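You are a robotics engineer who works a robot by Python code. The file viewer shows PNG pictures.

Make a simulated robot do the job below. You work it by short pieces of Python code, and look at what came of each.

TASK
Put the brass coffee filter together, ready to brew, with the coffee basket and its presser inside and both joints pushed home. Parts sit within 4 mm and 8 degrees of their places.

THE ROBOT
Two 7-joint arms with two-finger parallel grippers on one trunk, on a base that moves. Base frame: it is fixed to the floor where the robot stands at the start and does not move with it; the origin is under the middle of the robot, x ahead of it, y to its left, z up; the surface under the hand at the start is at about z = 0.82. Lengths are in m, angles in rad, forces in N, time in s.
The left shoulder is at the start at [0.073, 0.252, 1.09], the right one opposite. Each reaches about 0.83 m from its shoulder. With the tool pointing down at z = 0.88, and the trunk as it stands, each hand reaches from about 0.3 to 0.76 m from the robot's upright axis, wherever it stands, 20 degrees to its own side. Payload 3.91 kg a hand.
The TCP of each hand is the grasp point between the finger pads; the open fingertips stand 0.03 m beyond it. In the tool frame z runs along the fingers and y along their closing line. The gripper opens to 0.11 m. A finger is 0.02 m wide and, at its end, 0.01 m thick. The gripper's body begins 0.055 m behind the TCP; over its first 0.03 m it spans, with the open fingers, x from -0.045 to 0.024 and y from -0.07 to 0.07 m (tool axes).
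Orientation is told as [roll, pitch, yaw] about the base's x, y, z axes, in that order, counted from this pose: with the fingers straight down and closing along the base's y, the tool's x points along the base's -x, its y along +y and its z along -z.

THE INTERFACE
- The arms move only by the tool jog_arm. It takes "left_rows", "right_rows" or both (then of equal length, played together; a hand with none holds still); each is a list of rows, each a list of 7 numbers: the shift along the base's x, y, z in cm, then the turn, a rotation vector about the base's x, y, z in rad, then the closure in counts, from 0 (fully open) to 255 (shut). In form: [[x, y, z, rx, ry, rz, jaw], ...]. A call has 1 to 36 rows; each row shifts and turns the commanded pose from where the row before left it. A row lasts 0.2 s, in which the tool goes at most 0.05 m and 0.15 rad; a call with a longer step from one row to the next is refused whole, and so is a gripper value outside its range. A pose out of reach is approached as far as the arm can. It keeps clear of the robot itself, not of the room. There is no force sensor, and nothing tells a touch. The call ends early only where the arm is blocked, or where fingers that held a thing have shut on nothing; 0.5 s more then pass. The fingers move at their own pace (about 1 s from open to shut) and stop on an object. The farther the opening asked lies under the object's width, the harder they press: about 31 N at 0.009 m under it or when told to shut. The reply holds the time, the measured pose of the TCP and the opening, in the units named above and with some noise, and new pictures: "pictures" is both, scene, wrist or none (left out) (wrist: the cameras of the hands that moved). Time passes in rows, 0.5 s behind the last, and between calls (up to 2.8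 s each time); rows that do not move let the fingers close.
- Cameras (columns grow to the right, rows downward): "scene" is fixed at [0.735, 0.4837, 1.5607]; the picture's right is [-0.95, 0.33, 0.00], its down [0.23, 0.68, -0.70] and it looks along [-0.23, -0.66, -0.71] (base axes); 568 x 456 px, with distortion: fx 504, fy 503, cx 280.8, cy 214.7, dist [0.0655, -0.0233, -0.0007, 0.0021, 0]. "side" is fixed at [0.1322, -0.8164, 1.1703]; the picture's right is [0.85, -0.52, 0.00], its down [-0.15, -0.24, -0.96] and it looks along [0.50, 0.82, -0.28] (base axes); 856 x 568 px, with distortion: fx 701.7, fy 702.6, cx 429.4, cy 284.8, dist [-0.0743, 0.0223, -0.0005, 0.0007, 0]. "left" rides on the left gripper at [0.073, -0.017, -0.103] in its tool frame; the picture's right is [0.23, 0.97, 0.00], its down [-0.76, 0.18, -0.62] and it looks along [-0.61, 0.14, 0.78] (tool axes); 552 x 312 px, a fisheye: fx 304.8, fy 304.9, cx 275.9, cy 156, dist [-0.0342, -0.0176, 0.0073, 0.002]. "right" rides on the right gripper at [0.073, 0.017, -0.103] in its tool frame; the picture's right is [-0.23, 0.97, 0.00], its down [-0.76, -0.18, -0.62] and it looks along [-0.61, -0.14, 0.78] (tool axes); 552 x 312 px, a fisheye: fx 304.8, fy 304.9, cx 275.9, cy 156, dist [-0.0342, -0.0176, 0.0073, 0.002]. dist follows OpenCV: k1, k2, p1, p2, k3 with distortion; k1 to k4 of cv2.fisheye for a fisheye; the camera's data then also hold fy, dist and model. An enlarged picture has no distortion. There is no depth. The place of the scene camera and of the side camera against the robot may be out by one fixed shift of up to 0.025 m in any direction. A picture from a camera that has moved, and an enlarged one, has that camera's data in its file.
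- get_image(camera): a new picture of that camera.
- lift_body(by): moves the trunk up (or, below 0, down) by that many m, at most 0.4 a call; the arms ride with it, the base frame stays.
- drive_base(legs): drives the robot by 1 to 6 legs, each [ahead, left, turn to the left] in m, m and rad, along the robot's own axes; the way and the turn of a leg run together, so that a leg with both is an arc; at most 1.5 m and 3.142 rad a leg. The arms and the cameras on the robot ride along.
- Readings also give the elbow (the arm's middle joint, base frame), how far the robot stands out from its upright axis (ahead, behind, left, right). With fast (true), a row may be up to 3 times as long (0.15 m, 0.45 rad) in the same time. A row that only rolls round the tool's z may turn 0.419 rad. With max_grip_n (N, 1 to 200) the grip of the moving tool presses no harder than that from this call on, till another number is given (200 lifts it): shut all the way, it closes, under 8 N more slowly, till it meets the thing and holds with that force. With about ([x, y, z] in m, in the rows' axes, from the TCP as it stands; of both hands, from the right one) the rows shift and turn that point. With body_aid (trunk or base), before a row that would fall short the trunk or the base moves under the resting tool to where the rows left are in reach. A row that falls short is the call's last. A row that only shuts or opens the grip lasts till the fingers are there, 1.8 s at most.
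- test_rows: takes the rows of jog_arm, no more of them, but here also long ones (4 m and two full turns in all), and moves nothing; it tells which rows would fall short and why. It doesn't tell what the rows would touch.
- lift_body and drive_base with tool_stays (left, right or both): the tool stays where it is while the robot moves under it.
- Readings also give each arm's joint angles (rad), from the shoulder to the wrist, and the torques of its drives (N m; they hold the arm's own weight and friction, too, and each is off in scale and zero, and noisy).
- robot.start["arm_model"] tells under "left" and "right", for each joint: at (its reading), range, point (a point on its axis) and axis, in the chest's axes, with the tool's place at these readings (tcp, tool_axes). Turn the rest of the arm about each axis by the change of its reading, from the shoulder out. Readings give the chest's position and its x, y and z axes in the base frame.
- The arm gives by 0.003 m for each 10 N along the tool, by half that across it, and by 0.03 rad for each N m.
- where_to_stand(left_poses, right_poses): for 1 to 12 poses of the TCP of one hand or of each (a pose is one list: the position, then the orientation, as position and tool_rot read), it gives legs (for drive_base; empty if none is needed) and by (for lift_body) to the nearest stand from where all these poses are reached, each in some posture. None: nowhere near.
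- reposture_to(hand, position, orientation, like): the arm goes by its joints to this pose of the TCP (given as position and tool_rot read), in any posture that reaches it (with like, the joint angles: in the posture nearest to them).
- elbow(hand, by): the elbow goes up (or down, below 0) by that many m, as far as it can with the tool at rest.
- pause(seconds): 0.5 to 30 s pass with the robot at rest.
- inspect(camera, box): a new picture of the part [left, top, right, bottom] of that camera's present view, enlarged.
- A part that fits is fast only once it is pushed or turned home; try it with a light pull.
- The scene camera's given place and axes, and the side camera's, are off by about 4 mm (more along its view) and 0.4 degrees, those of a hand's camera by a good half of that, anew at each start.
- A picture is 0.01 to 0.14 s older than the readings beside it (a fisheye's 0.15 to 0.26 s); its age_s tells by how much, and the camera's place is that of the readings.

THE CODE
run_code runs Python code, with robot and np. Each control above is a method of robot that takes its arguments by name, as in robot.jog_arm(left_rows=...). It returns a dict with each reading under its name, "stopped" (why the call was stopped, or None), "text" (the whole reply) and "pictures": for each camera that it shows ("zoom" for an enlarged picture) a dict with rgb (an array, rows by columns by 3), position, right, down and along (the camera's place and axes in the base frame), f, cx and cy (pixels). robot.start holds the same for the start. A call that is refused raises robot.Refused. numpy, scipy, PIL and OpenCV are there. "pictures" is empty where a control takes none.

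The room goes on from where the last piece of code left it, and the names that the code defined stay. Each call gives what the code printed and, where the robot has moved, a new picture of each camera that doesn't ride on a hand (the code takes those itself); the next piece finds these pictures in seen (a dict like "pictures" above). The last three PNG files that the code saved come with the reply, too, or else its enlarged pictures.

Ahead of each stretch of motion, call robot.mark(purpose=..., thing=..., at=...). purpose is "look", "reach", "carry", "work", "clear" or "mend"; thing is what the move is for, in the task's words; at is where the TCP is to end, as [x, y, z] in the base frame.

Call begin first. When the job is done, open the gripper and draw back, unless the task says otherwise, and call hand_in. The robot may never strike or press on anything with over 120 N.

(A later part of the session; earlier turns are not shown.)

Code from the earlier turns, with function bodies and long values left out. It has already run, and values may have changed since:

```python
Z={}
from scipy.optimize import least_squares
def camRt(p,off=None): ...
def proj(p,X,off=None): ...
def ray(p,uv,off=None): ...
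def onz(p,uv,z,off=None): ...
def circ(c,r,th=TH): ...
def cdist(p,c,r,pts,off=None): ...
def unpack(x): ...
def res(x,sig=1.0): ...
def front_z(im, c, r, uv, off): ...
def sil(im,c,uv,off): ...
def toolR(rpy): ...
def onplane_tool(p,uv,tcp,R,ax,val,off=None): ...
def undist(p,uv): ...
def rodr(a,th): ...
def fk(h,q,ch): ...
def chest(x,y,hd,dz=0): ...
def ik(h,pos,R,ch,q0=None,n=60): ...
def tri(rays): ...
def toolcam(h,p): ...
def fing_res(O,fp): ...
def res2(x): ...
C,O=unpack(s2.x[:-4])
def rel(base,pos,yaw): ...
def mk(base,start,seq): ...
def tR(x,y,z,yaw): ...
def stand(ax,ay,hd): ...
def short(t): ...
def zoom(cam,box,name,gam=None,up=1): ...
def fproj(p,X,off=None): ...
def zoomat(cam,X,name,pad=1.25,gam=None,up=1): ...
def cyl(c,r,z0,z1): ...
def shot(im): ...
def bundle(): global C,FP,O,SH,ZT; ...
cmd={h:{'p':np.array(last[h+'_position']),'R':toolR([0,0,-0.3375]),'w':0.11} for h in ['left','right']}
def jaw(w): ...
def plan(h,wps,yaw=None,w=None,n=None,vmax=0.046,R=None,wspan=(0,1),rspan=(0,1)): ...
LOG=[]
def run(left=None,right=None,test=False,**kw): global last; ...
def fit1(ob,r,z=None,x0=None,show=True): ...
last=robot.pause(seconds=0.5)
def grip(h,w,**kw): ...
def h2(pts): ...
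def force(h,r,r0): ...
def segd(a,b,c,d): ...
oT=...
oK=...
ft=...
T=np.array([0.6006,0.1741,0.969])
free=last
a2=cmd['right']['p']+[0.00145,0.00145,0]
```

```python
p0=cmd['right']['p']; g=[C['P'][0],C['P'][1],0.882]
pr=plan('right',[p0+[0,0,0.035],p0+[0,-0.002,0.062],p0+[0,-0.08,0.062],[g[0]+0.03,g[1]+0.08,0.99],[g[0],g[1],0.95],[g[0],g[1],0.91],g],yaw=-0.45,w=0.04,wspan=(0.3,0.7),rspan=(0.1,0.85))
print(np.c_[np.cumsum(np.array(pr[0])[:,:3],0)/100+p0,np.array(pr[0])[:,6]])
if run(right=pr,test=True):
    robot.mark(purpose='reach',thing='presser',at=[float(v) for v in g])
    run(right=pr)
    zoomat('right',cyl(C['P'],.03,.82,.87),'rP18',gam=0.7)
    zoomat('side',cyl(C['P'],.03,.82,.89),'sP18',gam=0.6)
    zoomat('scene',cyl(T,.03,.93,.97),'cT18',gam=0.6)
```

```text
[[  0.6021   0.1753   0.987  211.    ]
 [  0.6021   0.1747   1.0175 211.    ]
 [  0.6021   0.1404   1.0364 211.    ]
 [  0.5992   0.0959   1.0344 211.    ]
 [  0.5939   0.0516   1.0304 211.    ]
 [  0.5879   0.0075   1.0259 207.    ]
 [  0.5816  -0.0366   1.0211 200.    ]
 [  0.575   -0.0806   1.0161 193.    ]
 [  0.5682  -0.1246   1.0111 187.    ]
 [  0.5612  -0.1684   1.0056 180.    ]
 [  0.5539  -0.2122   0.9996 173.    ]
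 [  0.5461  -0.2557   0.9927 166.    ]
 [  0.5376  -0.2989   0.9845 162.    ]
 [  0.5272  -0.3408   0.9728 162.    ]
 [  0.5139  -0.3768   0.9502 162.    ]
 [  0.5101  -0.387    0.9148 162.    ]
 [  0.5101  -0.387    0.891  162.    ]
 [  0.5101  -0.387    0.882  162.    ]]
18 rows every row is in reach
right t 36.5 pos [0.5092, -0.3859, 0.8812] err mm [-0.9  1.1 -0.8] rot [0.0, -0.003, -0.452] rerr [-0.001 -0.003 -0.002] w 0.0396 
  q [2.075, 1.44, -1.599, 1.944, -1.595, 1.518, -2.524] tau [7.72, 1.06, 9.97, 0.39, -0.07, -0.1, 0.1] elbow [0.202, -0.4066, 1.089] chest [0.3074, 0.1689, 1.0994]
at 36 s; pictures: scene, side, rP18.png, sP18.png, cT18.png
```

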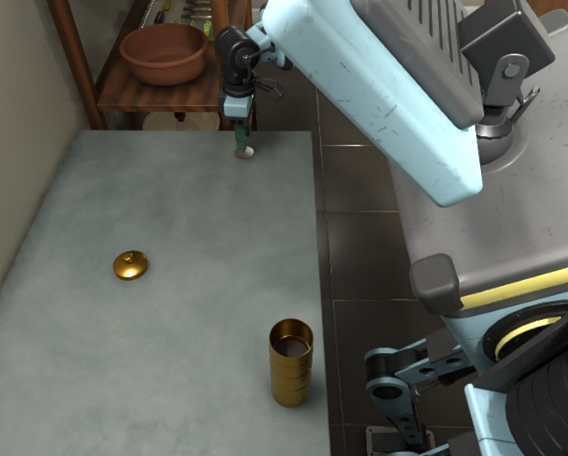

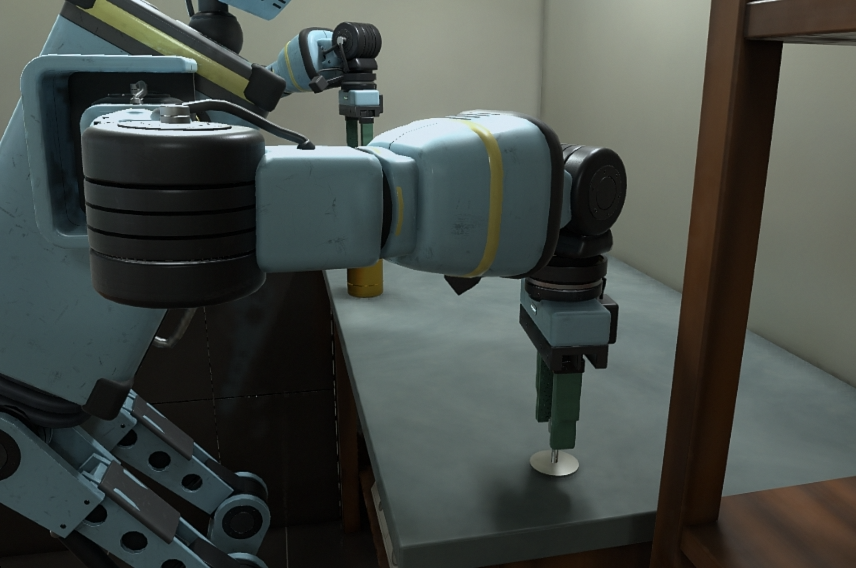

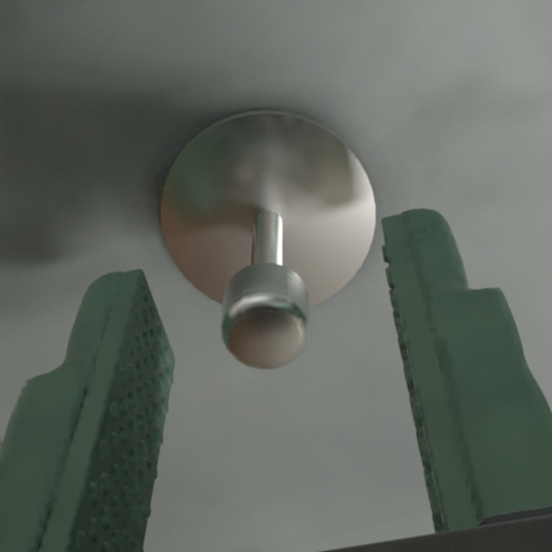

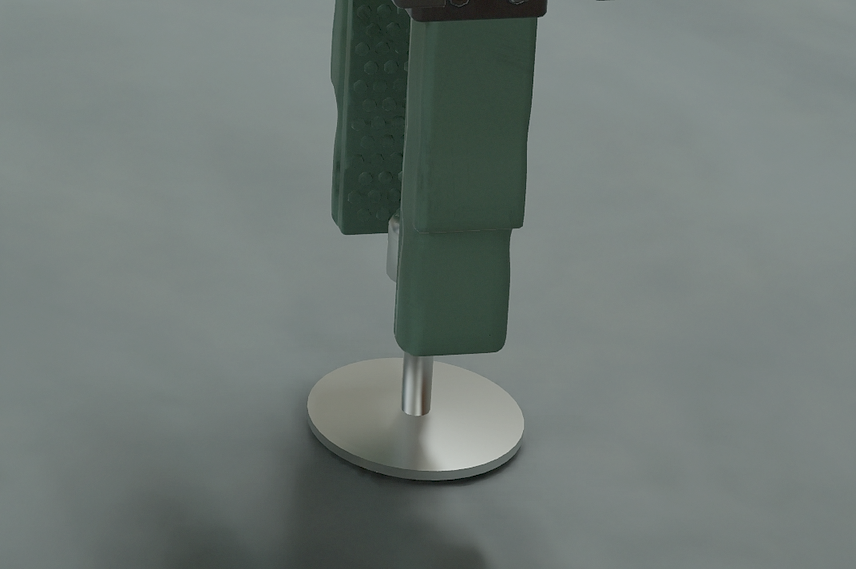

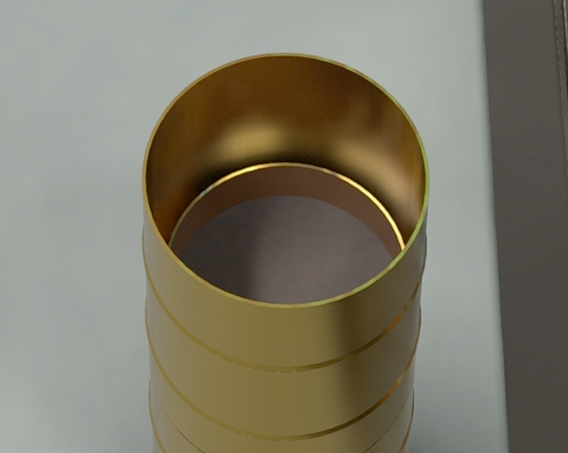

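```python
T=np.r_[fit1({'cT18':[(142,178),(429,182),(286,52),(286,307)]},0.029,0.969),0.969]
kb=fit1({'cT18':[(286,162),(168,244),(405,246),(215,183),(360,186)],'rT17':[(295,337),(158,222),(421,228)]},0.0255,x0=[.6,.174,.93])
# floor: chamfer's inner and outer edge, centred on the axis
for pts in ([(278,247),(198,277),(378,280),(335,254)],[(280,234),(187,270),(381,275)]):
    s_=least_squares(lambda x:cdist(Z['cT12'],[0.6006,0.1739,x[0]],x[1],pts,O[1]),[0.897,0.026],x_scale=.001); print(s_.x,s_.fun.round(1))
for pts in (h2([(550,949),(318,812),(836,822),(400,903),(730,914)]),h2([(560,981),(283,828),(870,835)])):
    s_=least_squares(lambda x:cdist(Z['lA8'],[0.6005,0.1757,x[0]],x[1],pts,O[2]),[0.915,0.026],x_scale=.001); print(s_.x-[0.0188,0],s_.fun.round(1))
pp=fit1({'rP18':[(161,213),(376,213),(268,111),(205,295),(340,290)],'sP18':[(307,403),(524,426),(430,471)]},0.0221,x0=C['P'])
print(toolR(last['right_tool_rot']).T@(pp-last['right_position']))
```

```text
['cT18'] [0.6008 0.174 ] res [-0.4 -0.4 -0.4 -0.4]
['cT18', 'rT17'] [0.5999 0.1748 0.9312] res [ 1.6  2.7 -0.3  1.6 -0.1 -3.3 -1.7  2.2]
[0.8903 0.029 ] [-1.4 -4.5  3.5  2.4]
[0.8958 0.0288] [-0.  -0.7  0.7]
[0.8998 0.0242] [-1.1 -2.6  2.   1.1  0.6]
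[0.8986 0.0278] [ 0.1 -1.7  1.6]
['rP18', 'sP18'] [ 0.508  -0.3875  0.8228] res [-1.2 -3.1  4.1 -4.2 -5.2 -5.2  5.5 -6.8]
[ 0.0005 -0.0019  0.0584]
at 36 s; pictures: none, as the robot has not moved
```

```python
grip('right',0.0)
if 0.011<last['right_grip_width']<0.018:
    p0=cmd['right']['p']; t_=[0.6008,0.1745,1.037]
    pr=plan('right',[p0+[0,0.005,0.09],[0.585,0.0,1.062],[t_[0],t_[1],1.062],t_],yaw=0.2,vmax=0.046,rspan=(0.05,0.9))
    if run(right=pr,test=True):
        robot.mark(purpose='carry',thing='presser',at=[0.6003,0.1746,0.98])
        run(right=pr)
        zoomat('right',cyl(T,.032,.96,1.0),'rT19',gam=0.7)
        zoomat('side',cyl(T,.035,.95,1.03),'sT19',gam=0.6)
        zoomat('scene',cyl(T,.035,.95,1.01),'cT19',gam=0.7)
```

```text
right t 37.2 pos [0.509, -0.386, 0.8812] err mm [-1.1  1.  -0.8] rot [-0.001, -0.003, -0.452] rerr [-0.002 -0.002 -0.002] w 0.0131 
  q [2.075, 1.44, -1.599, 1.944, -1.595, 1.518, -2.524] tau [8.25, -0.32, 9.87, 0.5, 0.07, 0.01, 0.12] elbow [0.202, -0.4066, 1.089] chest [0.3074, 0.1689, 1.0994]
17 rows every row is in reach
right t 41.0 pos [0.6015, 0.1766, 1.0381] err mm [0.7 2.1 1.1] rot [0.007, 0.0, 0.2] rerr [ 0.007  0.001 -0.   ] w 0.0131 
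  q [2.456, -0.066, -1.449, 1.737, -1.206, 1.597, -1.847] tau [11.46, 3.27, 9.77, -1.53, 0.0, -0.1, 0.09] elbow [0.5477, -0.1296, 1.2089] chest [0.3074, 0.1688, 1.0994]
at 41 s; pictures: scene, side, rT19.png, sT19.png, cT19.png
```

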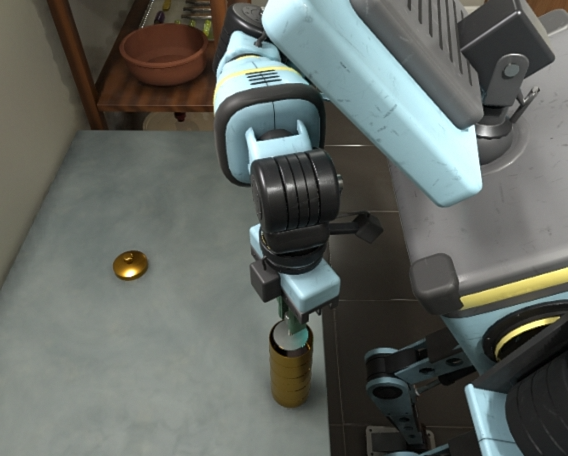

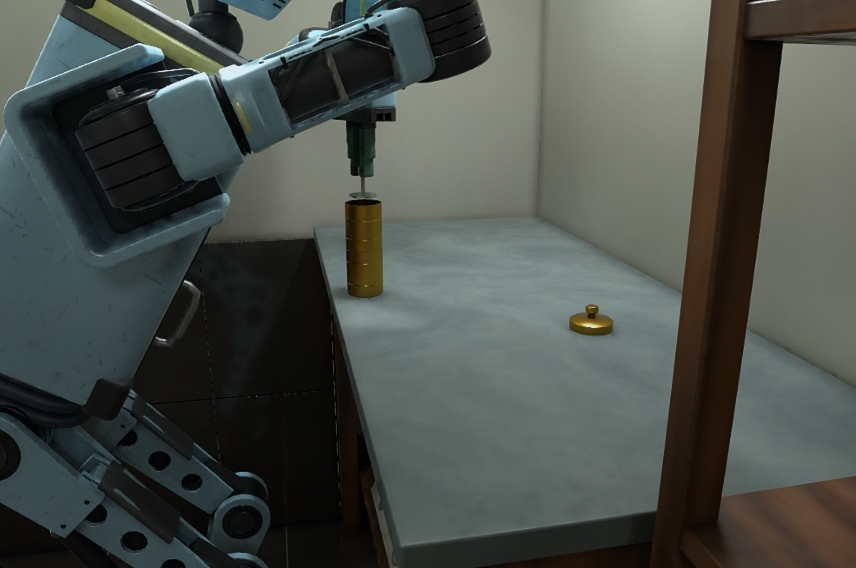

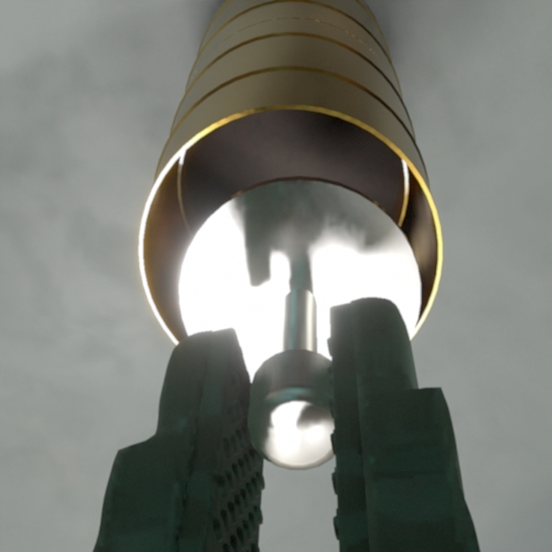

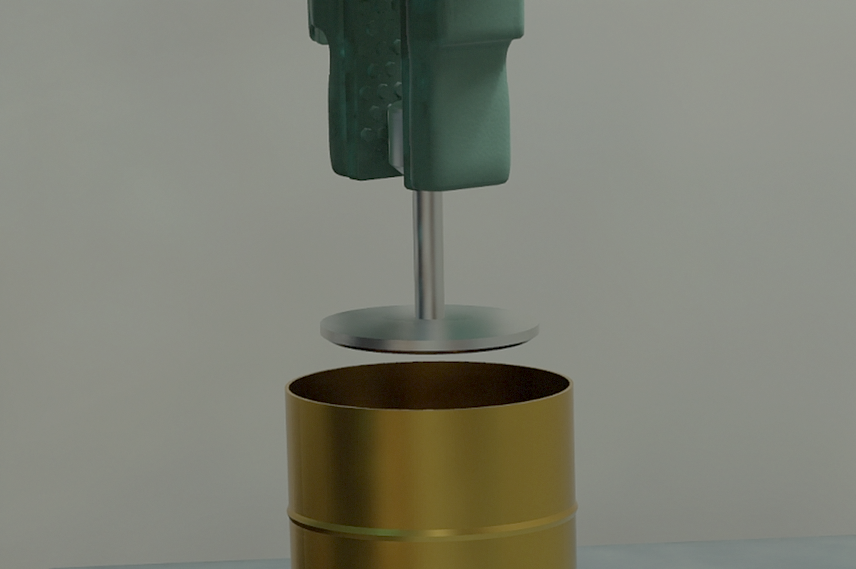

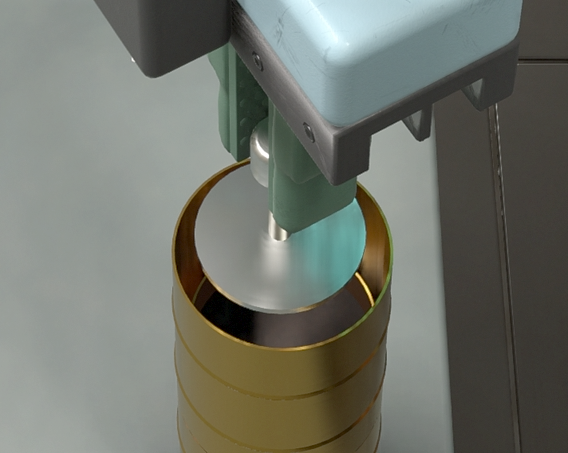

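```python
oT={'rT19':[(138,250),(443,252),(291,105),(177,344),(424,320)],'sT19':[(285,388),(574,383),(430,410),(430,361)],'cT19':[(171,248),(393,252),(285,350)]}
oP={'rT19':[(178,294),(422,290),(300,179)],'sT19':[(320,325),(539,321),(430,340),(450,305)],'cT19':[(194,232),(366,235),(280,309)]}
for S in (['sT19','cT19'],['rT19','sT19'],['rT19','sT19','cT19']):
    ft=fit1({k_:oT[k_] for k_ in S},0.029,x0=[.6,.174,.968]); fp=fit1({k_:oP[k_] for k_ in S},0.0221,x0=[.6,.174,.98]); print((fp-ft)*1000)
kb=fit1({'cT18':[(286,162),(168,244),(405,246),(215,183),(360,186)],'rT19':[(177,185),(409,185)]},0.0255,x0=[.6,.174,.93])
```

```text
['sT19', 'cT19'] [0.6006 0.174  0.969 ] res [ 0.5 -0.9 -0.3 -0.3  1.  -0.8 -0.2]
['sT19', 'cT19'] [0.602  0.176  0.9814] res [ 0.2 -1.7  0.1 -0.6  1.2 -1.  -0.3]
[ 1.3641  1.9601 12.3543]
['rT19', 'sT19'] [0.6003 0.1757 0.9684] res [-0.   0.9  3.2 -3.9 -1.7 -3.4  5.  -2.5  1.8]
['rT19', 'sT19'] [0.6019 0.1774 0.9808] res [-0.1  1.3  3.2 -3.1  2.3 -1.6  1.3]
[ 1.6321  1.7111 12.4767]
['rT19', 'sT19', 'cT19'] [0.6004 0.1754 0.9685] res [-1.6  2.5  4.6 -5.8 -1.  -2.9  3.5 -1.7  1.1  3.8 -3.3 -5.8]
['rT19', 'sT19', 'cT19'] [0.6019 0.1771 0.9813] res [-2.   2.9  4.6 -2.   1.2  0.4 -0.7  3.1 -2.8 -4.4]
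[ 1.5186  1.7015 12.7352]
['cT18', 'rT19'] [0.6008 0.1761 0.9342] res [ 0.3  0.4  0.4 -0.4 -0.4  0.3  0.3]
at 41 s; pictures: none, as the robot has not moved
```

```python
free=last
a2=cmd['right']['p']+[-0.0015,-0.0017,0]
run(right=plan('right',[a2+[0,0,-0.004],a2+[0,0,-0.012],a2+[0,0,-0.060]],vmax=0.012)); print(force('right',last,free))
zoomat('right',cyl(T,.032,.93,.97),'rT20',gam=0.6)
zoomat('side',cyl(T,.035,.93,1.01),'sT20',gam=0.6)
zoomat('scene',cyl(T,.035,.93,1.0),'cT20',gam=0.6);
```

```text
right t 42.8 pos [0.5992, 0.1732, 0.9791] err mm [-0.1  0.4  2.1] rot [0.005, -0.001, 0.198] rerr [ 0.005  0.    -0.002] w 0.0131 
  q [2.381, -0.059, -1.553, 1.812, -1.3, 1.501, -1.813] tau [10.0, 1.26, 6.54, -0.96, 0.01, -0.26, 0.05] elbow [0.5567, -0.1349, 1.1808] chest [0.3072, 0.1688, 1.0996]
[-0.   1.2 -9.1]
at 43 s; pictures: scene, side, rT20.png, sT20.png, cT20.png
```

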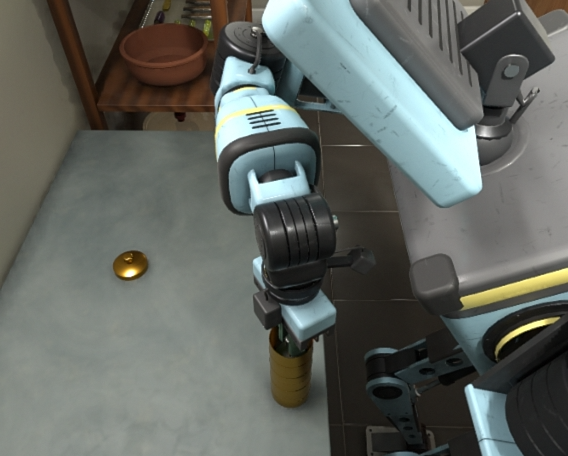

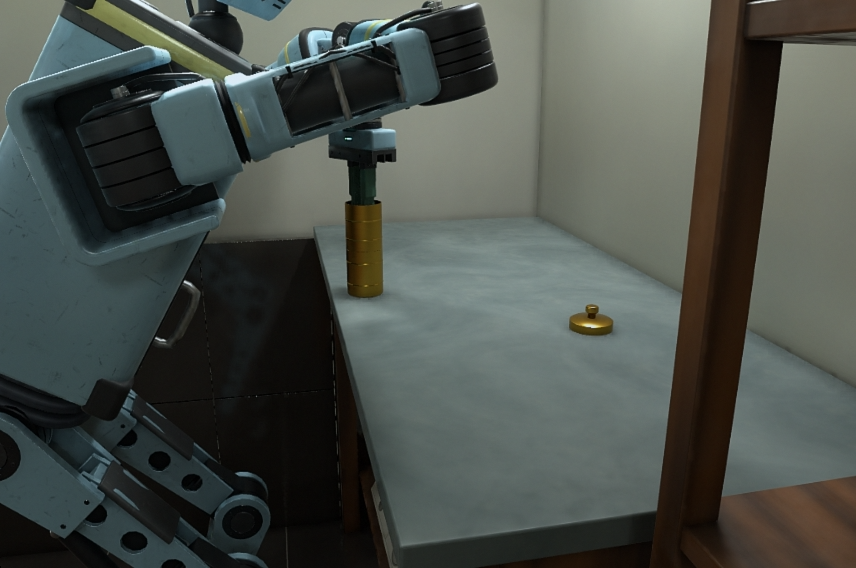

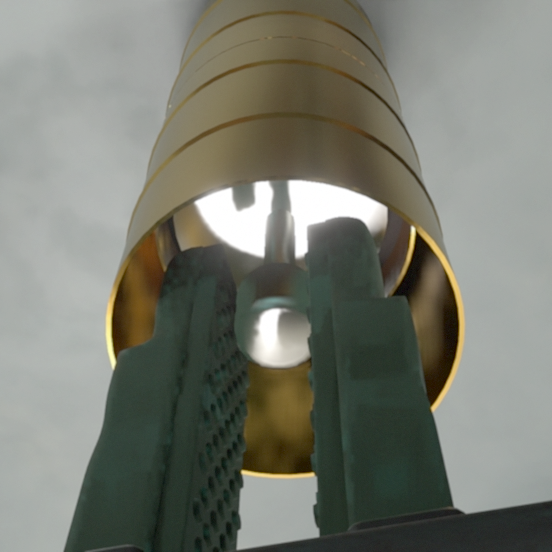

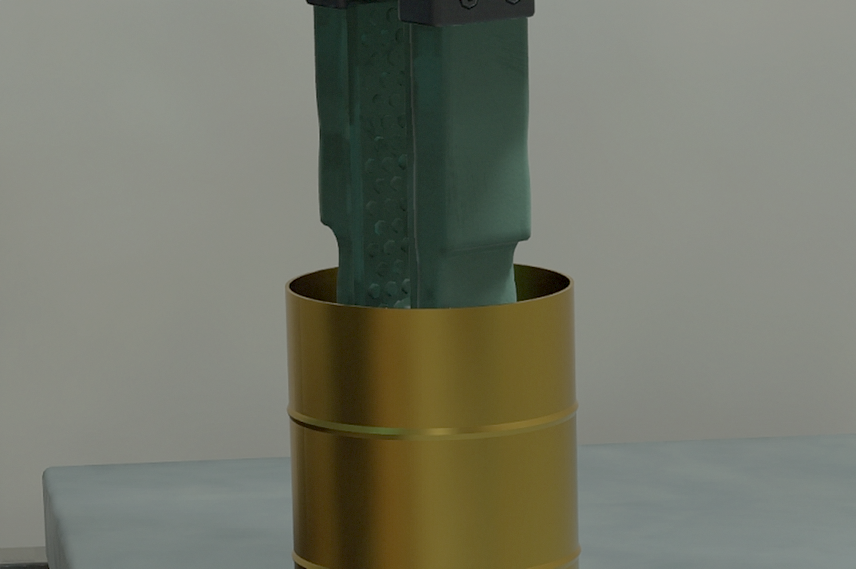

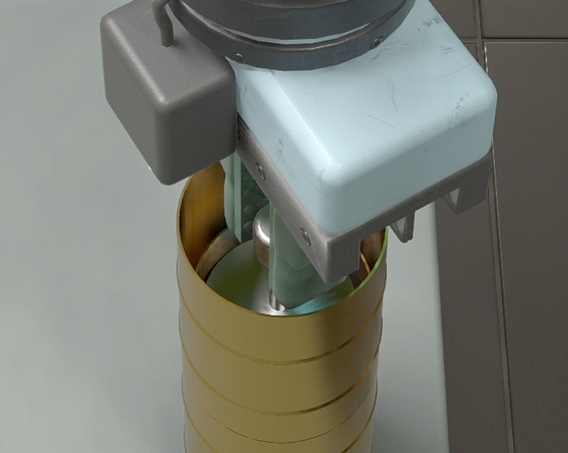

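```python
robot.mark(purpose='clear',thing='presser',at=[0.5993,0.173,1.02])
grip('right',0.022)
p0=cmd['right']['p']; g=[C['L'][0],C['L'][1],0.8688]
pr=plan('right',[p0+[0,0,0.035],p0+[0,0,0.06],p0+[0.04,-0.06,0.06],[g[0]-0.02,g[1]+0.03,0.98],[g[0],g[1],0.93],[g[0],g[1],0.90],g],yaw=-0.1,w=0.042,wspan=(0.35,0.7),rspan=(0.15,0.85),vmax=0.044)
print(np.c_[np.cumsum(np.array(pr[0])[:,:3],0)/100+p0,np.array(pr[0])[:,6]])
if last['right_grip_width']>0.019 and run(right=pr,test=True):
    robot.mark(purpose='reach',thing='lid of the brass coffee filter',at=[float(v) for v in g])
    run(right=pr)
    zoomat('right',cyl(C['L'],.033,.82,.86),'rL21',gam=0.7)
    zoomat('side',cyl(C['L'],.033,.82,.88),'sL21',gam=0.6)
    zoomat('scene',cyl(T,.03,.93,.97),'cT21',gam=0.6,up=2)
```

```text
right t 43.6 pos [0.5988, 0.1721, 0.9759] err mm [-0.5 -0.7 -1.1] rot [-0.002, 0.003, 0.196] rerr [-0.003  0.003 -0.004] w 0.0225 
  q [2.379, -0.063, -1.559, 1.812, -1.304, 1.501, -1.812] tau [12.34, 2.62, 10.26, -1.47, 0.06, -0.02, 0.07] elbow [0.5578, -0.134, 1.1798] chest [0.3075, 0.1689, 1.0995]
[[  0.5993   0.1728   0.9893 204.    ]
 [  0.5993   0.1728   1.0191 204.    ]
 [  0.6177   0.1452   1.037  204.    ]
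 [  0.6413   0.1086   1.0329 204.    ]
 [  0.6642   0.072    1.0254 203.    ]
 [  0.6869   0.0354   1.0168 194.    ]
 [  0.7094  -0.001    1.0076 184.    ]
 [  0.7317  -0.0373   0.9974 175.    ]
 [  0.7539  -0.0731   0.9853 165.    ]
 [  0.7754  -0.1076   0.969  158.    ]
 [  0.7914  -0.1322   0.9376 158.    ]
 [  0.7953  -0.138    0.9009 158.    ]
 [  0.7953  -0.138    0.8776 158.    ]
 [  0.7953  -0.138    0.8688 158.    ]]
14 rows every row is in reach
right t 46.8 pos [0.7946, -0.1374, 0.8682] err mm [-0.7  0.6 -0.6] rot [0.005, 0.0, -0.1] rerr [ 0.005 -0.    -0.   ] w 0.0419 
  q [2.129, 0.354, -1.712, 1.223, -1.501, 1.454, -2.519] tau [17.19, 0.25, 9.18, -0.2, -0.06, -0.12, 0.13] elbow [0.5147, -0.2661, 1.0913] chest [0.3093, 0.1681, 1.099]
at 47 s; pictures: scene, side, rL21.png, sL21.png, cT21.png
```

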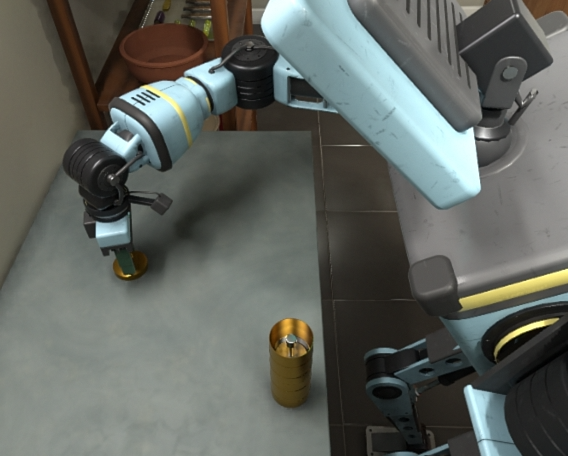

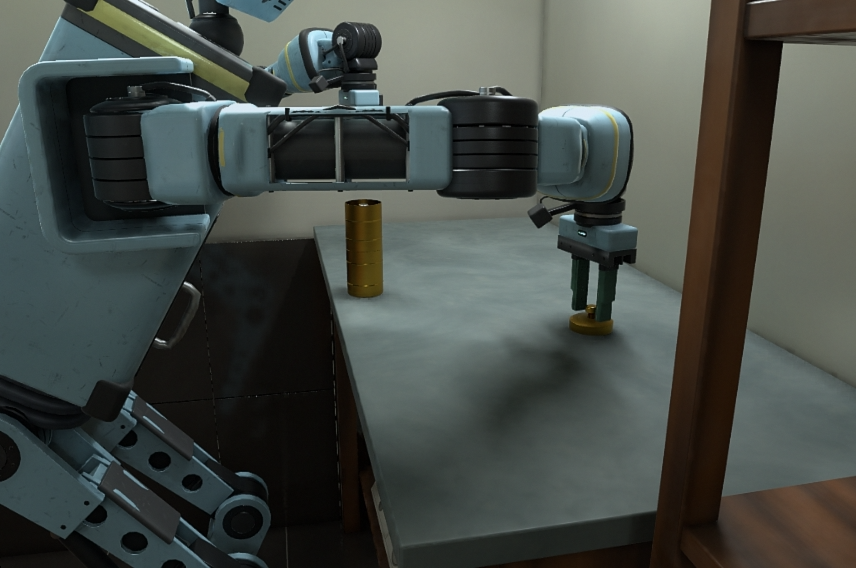

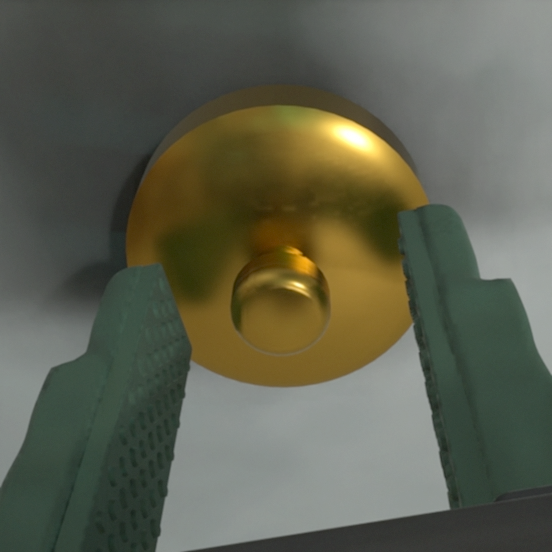

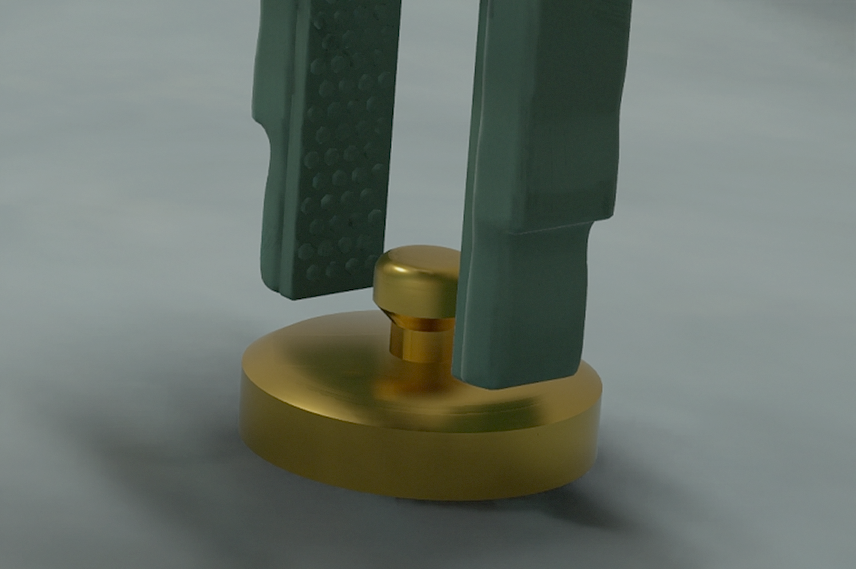

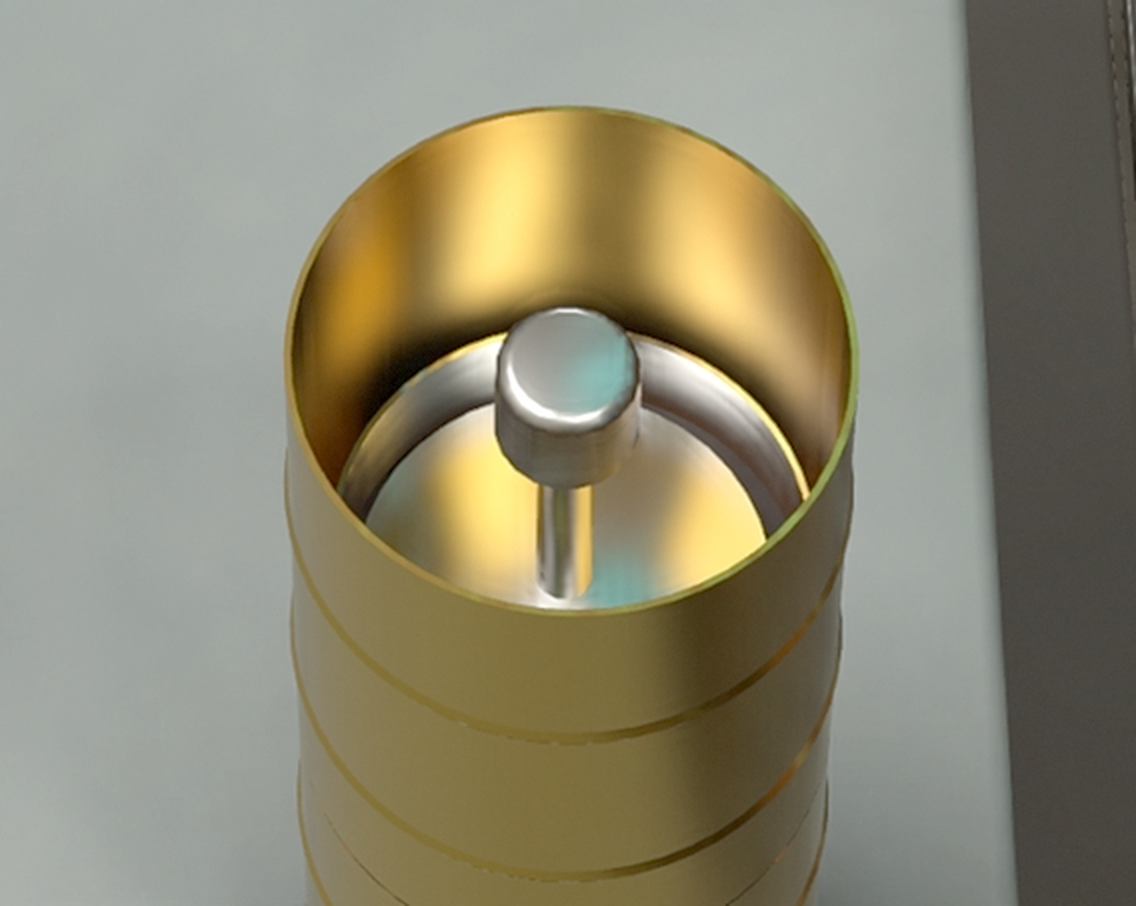

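```python
Z['sT21']=robot.inspect(camera='side',box=[335,180,395,230])['pictures']['zoom']
T=np.r_[fit1({'cT21':h2([(284,355),(859,362),(572,104),(572,615)])},0.029,0.969),0.969]
print('knob top',onz(Z['cT21'],h2([(569,361)]),0.965,O[1]),'stem foot',onz(Z['cT21'],h2([(565,580)]),0.9217,O[1]))
grip('right',0.0)
if 0.013<last['right_grip_width']<0.021:
    p0=cmd['right']['p']; t_=[0.6006,0.1738,1.022]
    pr=plan('right',[p0+[0,0.003,0.09],[0.67,0.06,1.05],[t_[0],t_[1],1.05],[t_[0],t_[1],1.035],t_],yaw=0.2,vmax=0.042,rspan=(0.05,0.85))
    print(np.cumsum(np.array(pr[0])[:,:3],0)/100+p0)
    if run(right=pr,test=True):
        robot.mark(purpose='carry',thing='lid of the brass coffee filter',at=t_)
        run(right=pr)
        zoomat('right',cyl(T,.033,.955,.99),'rT22',gam=0.7,up=2)
        zoomat('side',cyl(T,.033,.955,1.005),'sT22',gam=0.6)
        zoomat('scene',cyl(T,.033,.96,.99),'cT22',gam=0.7,up=2)
```

```text
['cT21'] [0.6008 0.174 ] res [-0.2 -0.2 -0.2 -0.1]
knob top [[0.6005 0.1727 0.965 ]] stem foot [[0.6007 0.1736 0.9217]]
right t 47.3 pos [0.7945, -0.1376, 0.8682] err mm [-0.8  0.4 -0.6] rot [0.005, 0.0, -0.1] rerr [ 0.005 -0.    -0.   ] w 0.0167 
  q [2.129, 0.354, -1.712, 1.223, -1.501, 1.452, -2.517] tau [17.38, 0.08, 9.37, -0.37, 0.08, 0.02, 0.08] elbow [0.5147, -0.2661, 1.0913] chest [0.3093, 0.1681, 1.099]
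[[ 0.795  -0.1373  0.8801]
 [ 0.7921 -0.1319  0.907 ]
 [ 0.7819 -0.1151  0.9424]
 [ 0.7664 -0.0904  0.9705]
 [ 0.7478 -0.0613  0.9918]
 [ 0.7277 -0.0299  1.0079]
 [ 0.7071  0.0023  1.0218]
 [ 0.6863  0.0351  1.0339]
 [ 0.6653  0.0685  1.0436]
 [ 0.6441  0.1026  1.0493]
 [ 0.6229  0.1373  1.0497]
 [ 0.6046  0.1672  1.0467]
 [ 0.6006  0.1738  1.0301]
 [ 0.6006  0.1738  1.022 ]]
14 rows every row is in reach
right t 50.6 pos [0.5992, 0.1748, 1.0242] err mm [-1.4  1.   2.2] rot [0.001, -0.003, 0.195] rerr [ 0.002 -0.003 -0.005] w 0.0167 
  q [2.454, -0.061, -1.491, 1.765, -1.218, 1.555, -1.838] tau [11.78, 3.54, 9.79, -1.9, -0.06, -0.08, 0.06] elbow [0.5507, -0.1299, 1.2059] chest [0.307, 0.1689, 1.1003]
at 51 s; pictures: scene, side, rT22.png, sT22.png, cT22.png
```

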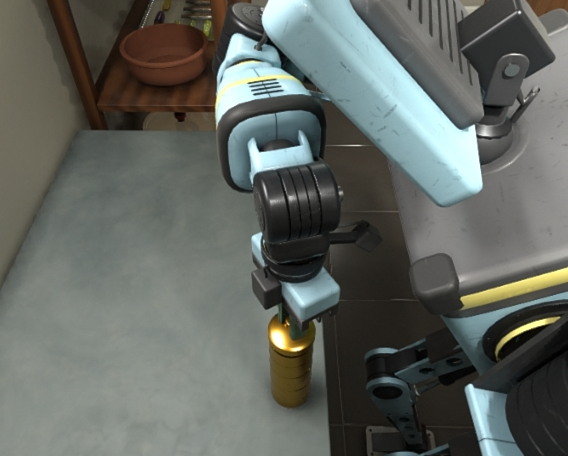

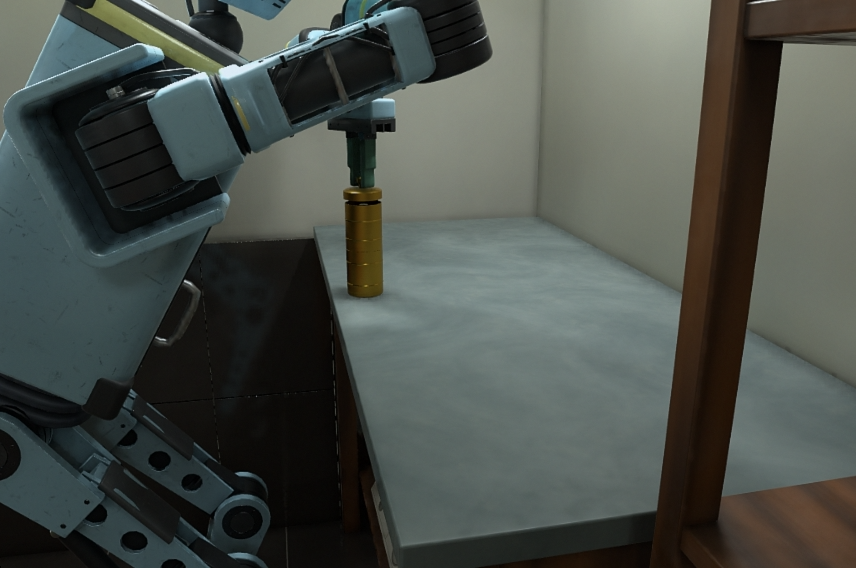

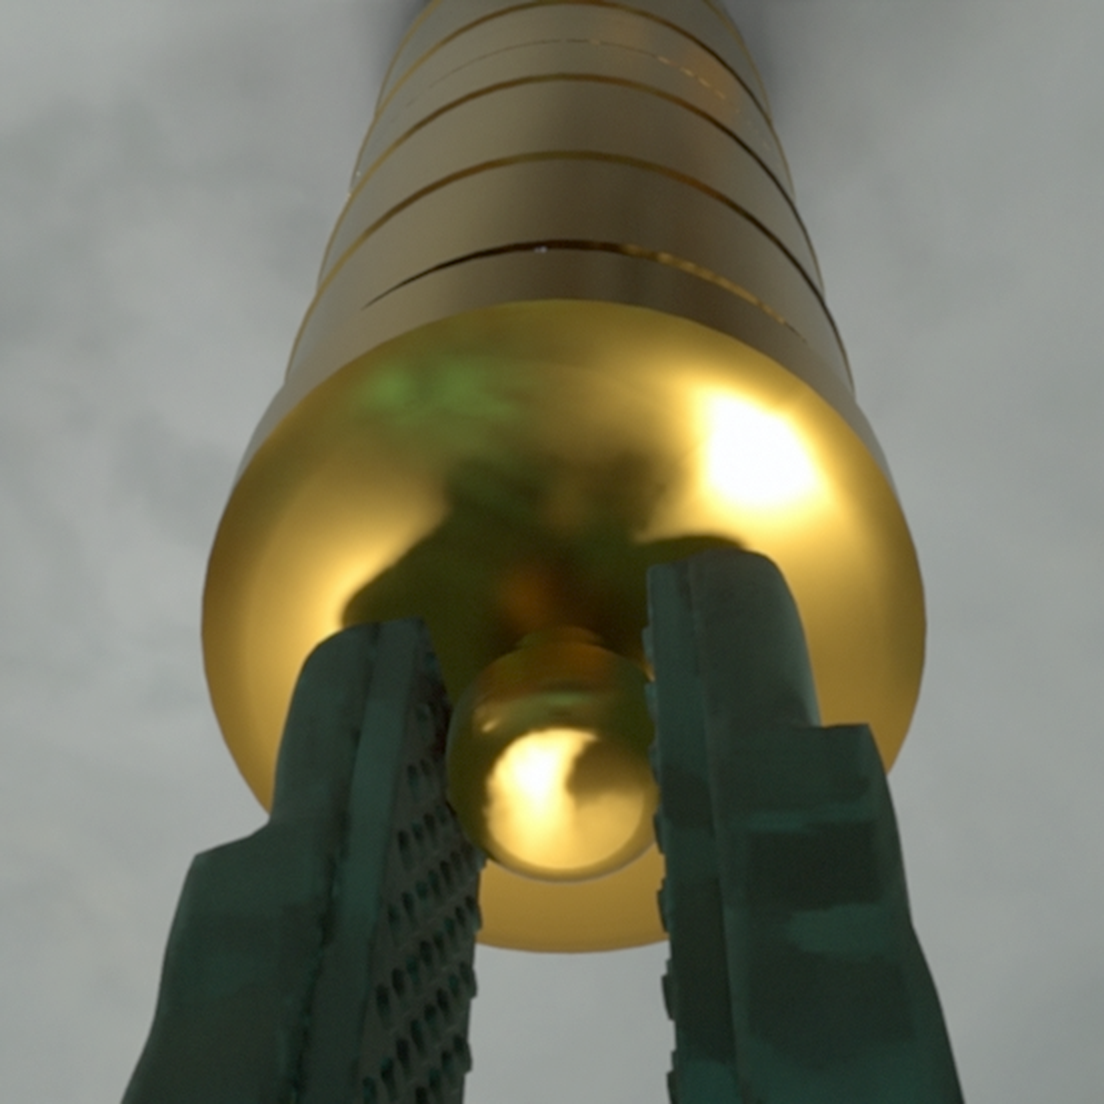

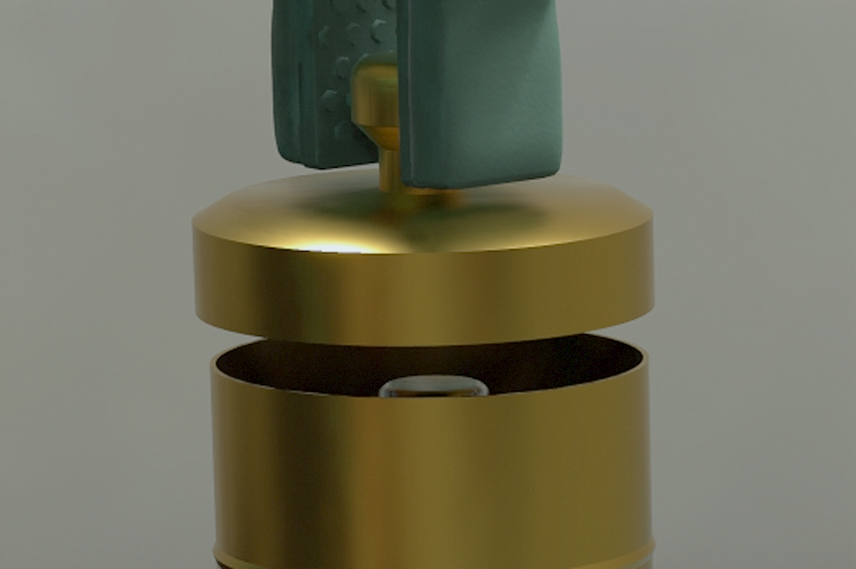

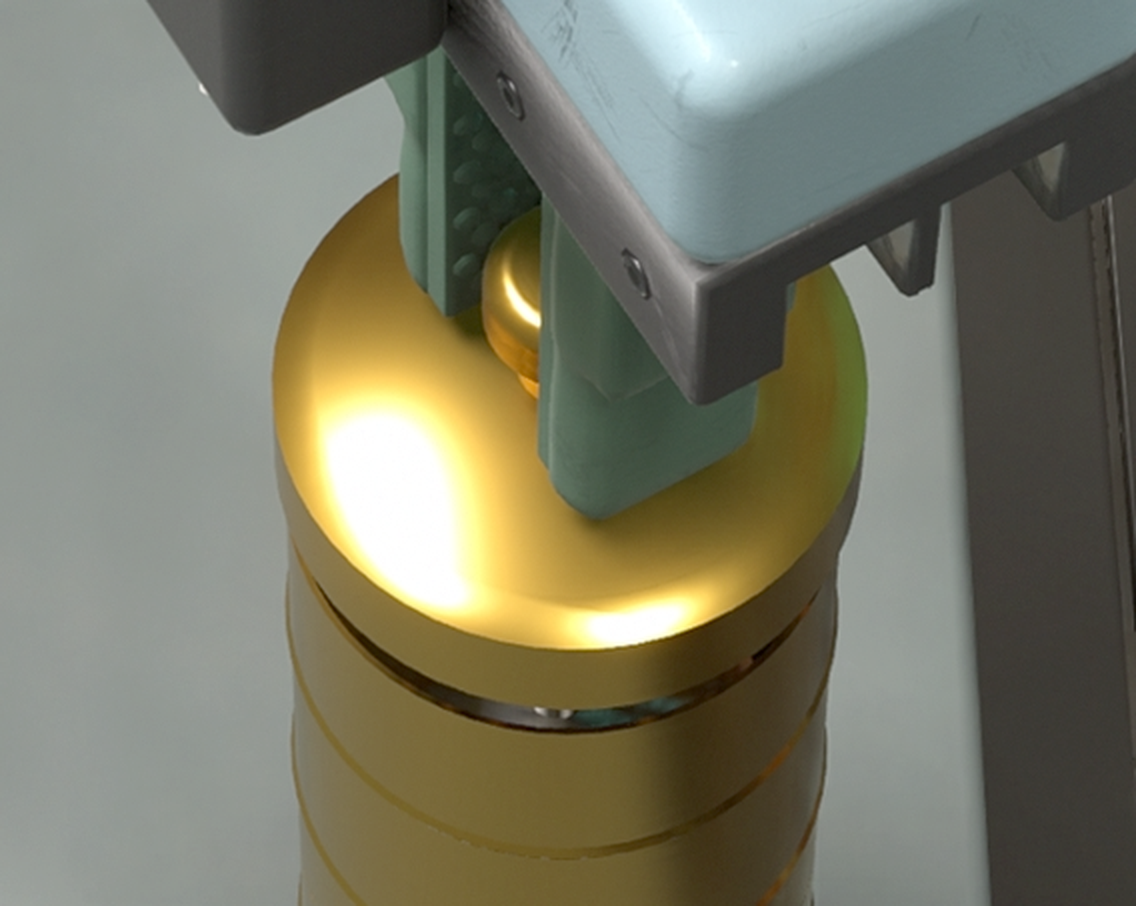

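```python
oT={'sT22':[(210,364),(650,355),(430,398)],'cT22':h2([(570,735),(400,683),(740,680)])}
oL={'sT22':[(192,221),(654,213),(425,253)],'cT22':h2([(272,375),(868,385),(570,650),(350,207)]),'rT22':h2([(201,625),(927,625),(565,299),(568,953)])}
oLb={'sT22':[(196,313),(655,305),(425,347)],'cT22':h2([(570,709)])}
ft=fit1(oT,0.029,x0=T)
fl=fit1({k_:oL[k_] for k_ in ['sT22','cT22']},0.0303,x0=[.6,.174,.99]); print((fl-ft)*1000)
fl2=fit1(oL,0.0303,x0=[.6,.174,.99])
flb=fit1(oLb,0.0303,x0=[.6,.174,.976]); print((flb-ft)*1000)
print([sil('rT22',ft,[q],O[3]) for q in h2([(336,225),(808,230),(287,372),(851,375),(250,440),(885,470)])])
for r_ in LOG: print(r_['time'],r_['chest position'],r_['left_position'])
```

```text
['sT22', 'cT22'] [0.6006 0.1741 0.9691] res [ 0.2 -0.1 -0.   0.6  0.1 -0.9]
['sT22', 'cT22'] [0.6002 0.174  0.9881] res [ 0.9 -1.1 -0.1  1.1 -1.2  0.4  1.1]
[-0.3593 -0.0672 19.0295]
['sT22', 'cT22', 'rT22'] [0.6    0.1743 0.9879] res [-1.3  1.7 -1.7  2.6 -2.6 -1.1  3.2 -2.4  2.9  5.4 -3.3]
['sT22', 'cT22'] [0.6001 0.174  0.976 ] res [-0.9 -0.9  0.1 -0.1]
[-0.5322 -0.094   6.9264]
[array([0.029 , 0.9006]), array([-0.0307,  0.902 ]), array([0.0289, 0.9477]), array([-0.0305,  0.9479]), array([0.0301, 0.9668]), array([-0.0308,  0.9714])]
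5.1 [0.3081, 0.1683, 1.0994] [0.8713, -0.0074, 0.9446]
7.8 [0.3081, 0.1676, 1.1029] [0.8691, 0.0836, 0.8999]
8.8 [0.3081, 0.1676, 1.1029] [0.8689, 0.0836, 0.8997]
11.4 [0.3072, 0.1677, 1.101] [0.6006, 0.1763, 0.9809]
13.2 [0.308, 0.168, 1.0996] [0.5999, 0.1732, 0.9628]
14.4 [0.307, 0.1687, 1.1001] [0.5998, 0.1731, 0.9624]
15.7 [0.3077, 0.1681, 1.0997] [0.6013, 0.1739, 0.9675]
16.3 [0.3076, 0.1681, 1.0998] [0.6002, 0.1724, 0.963]
16.9 [0.3076, 0.1681, 1.0997] [0.6006, 0.1735, 0.9612]
19.3 [0.3082, 0.1677, 1.1007] [0.7208, 0.4287, 1.0299]
25.6 [0.3073, 0.1681, 1.102] [0.7207, 0.4283, 1.0299]
26.5 [0.3073, 0.1681, 1.102] [0.7207, 0.4283, 1.0299]
29.9 [0.309, 0.1676, 1.1001] [0.7207, 0.4282, 1.03]
31.9 [0.309, 0.1676, 1.1001] [0.7206, 0.4283, 1.0299]
32.5 [0.3091, 0.1677, 1.1001] [0.7207, 0.4283, 1.0299]
36.5 [0.3074, 0.1689, 1.0994] [0.7208, 0.4283, 1.0299]
37.2 [0.3074, 0.1689, 1.0994] [0.7207, 0.4283, 1.0299]
41.0 [0.3074, 0.1688, 1.0994] [0.7207, 0.4282, 1.0299]
42.8 [0.3072, 0.1688, 1.0996] [0.7203, 0.4282, 1.0301]
43.6 [0.3075, 0.1689, 1.0995] [0.7206, 0.4284, 1.0299]
46.8 [0.3093, 0.1681, 1.099] [0.7208, 0.4283, 1.0299]
47.3 [0.3093, 0.1681, 1.099] [0.7207, 0.4283, 1.0299]
50.6 [0.307, 0.1689, 1.1003] [0.7207, 0.4284, 1.0299]
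at 51 s; pictures: none, as the robot has not moved
```

```python
free=last
robot.mark(purpose='work',thing='joint of the lid and the upper chamber',at=[0.5997,0.175,1.006])
run(right=plan('right',[[0.6008,0.1741,1.0145]],vmax=0.003)); print(force('right',last,free))
zoomat('side',cyl(T,.033,.955,1.005),'sT23',gam=0.6)
zoomat('scene',cyl(T,.033,.96,.99),'cT23',gam=0.7,up=2);
```

```text
right t 51.7 pos [0.5991, 0.1754, 1.0135] err mm [-1.7  1.3 -1. ] rot [0.001, -0.003, 0.195] rerr [ 0.002 -0.003 -0.005] w 0.0167 
  q [2.44, -0.065, -1.504, 1.77, -1.234, 1.545, -1.834] tau [12.05, 2.86, 9.79, -2.2, -0.03, -0.08, 0.11] elbow [0.5504, -0.1293, 1.2024] chest [0.307, 0.1688, 1.1003]
[-0.2  0.4  0.1]
at 52 s; pictures: scene, side, sT23.png, cT23.png
```

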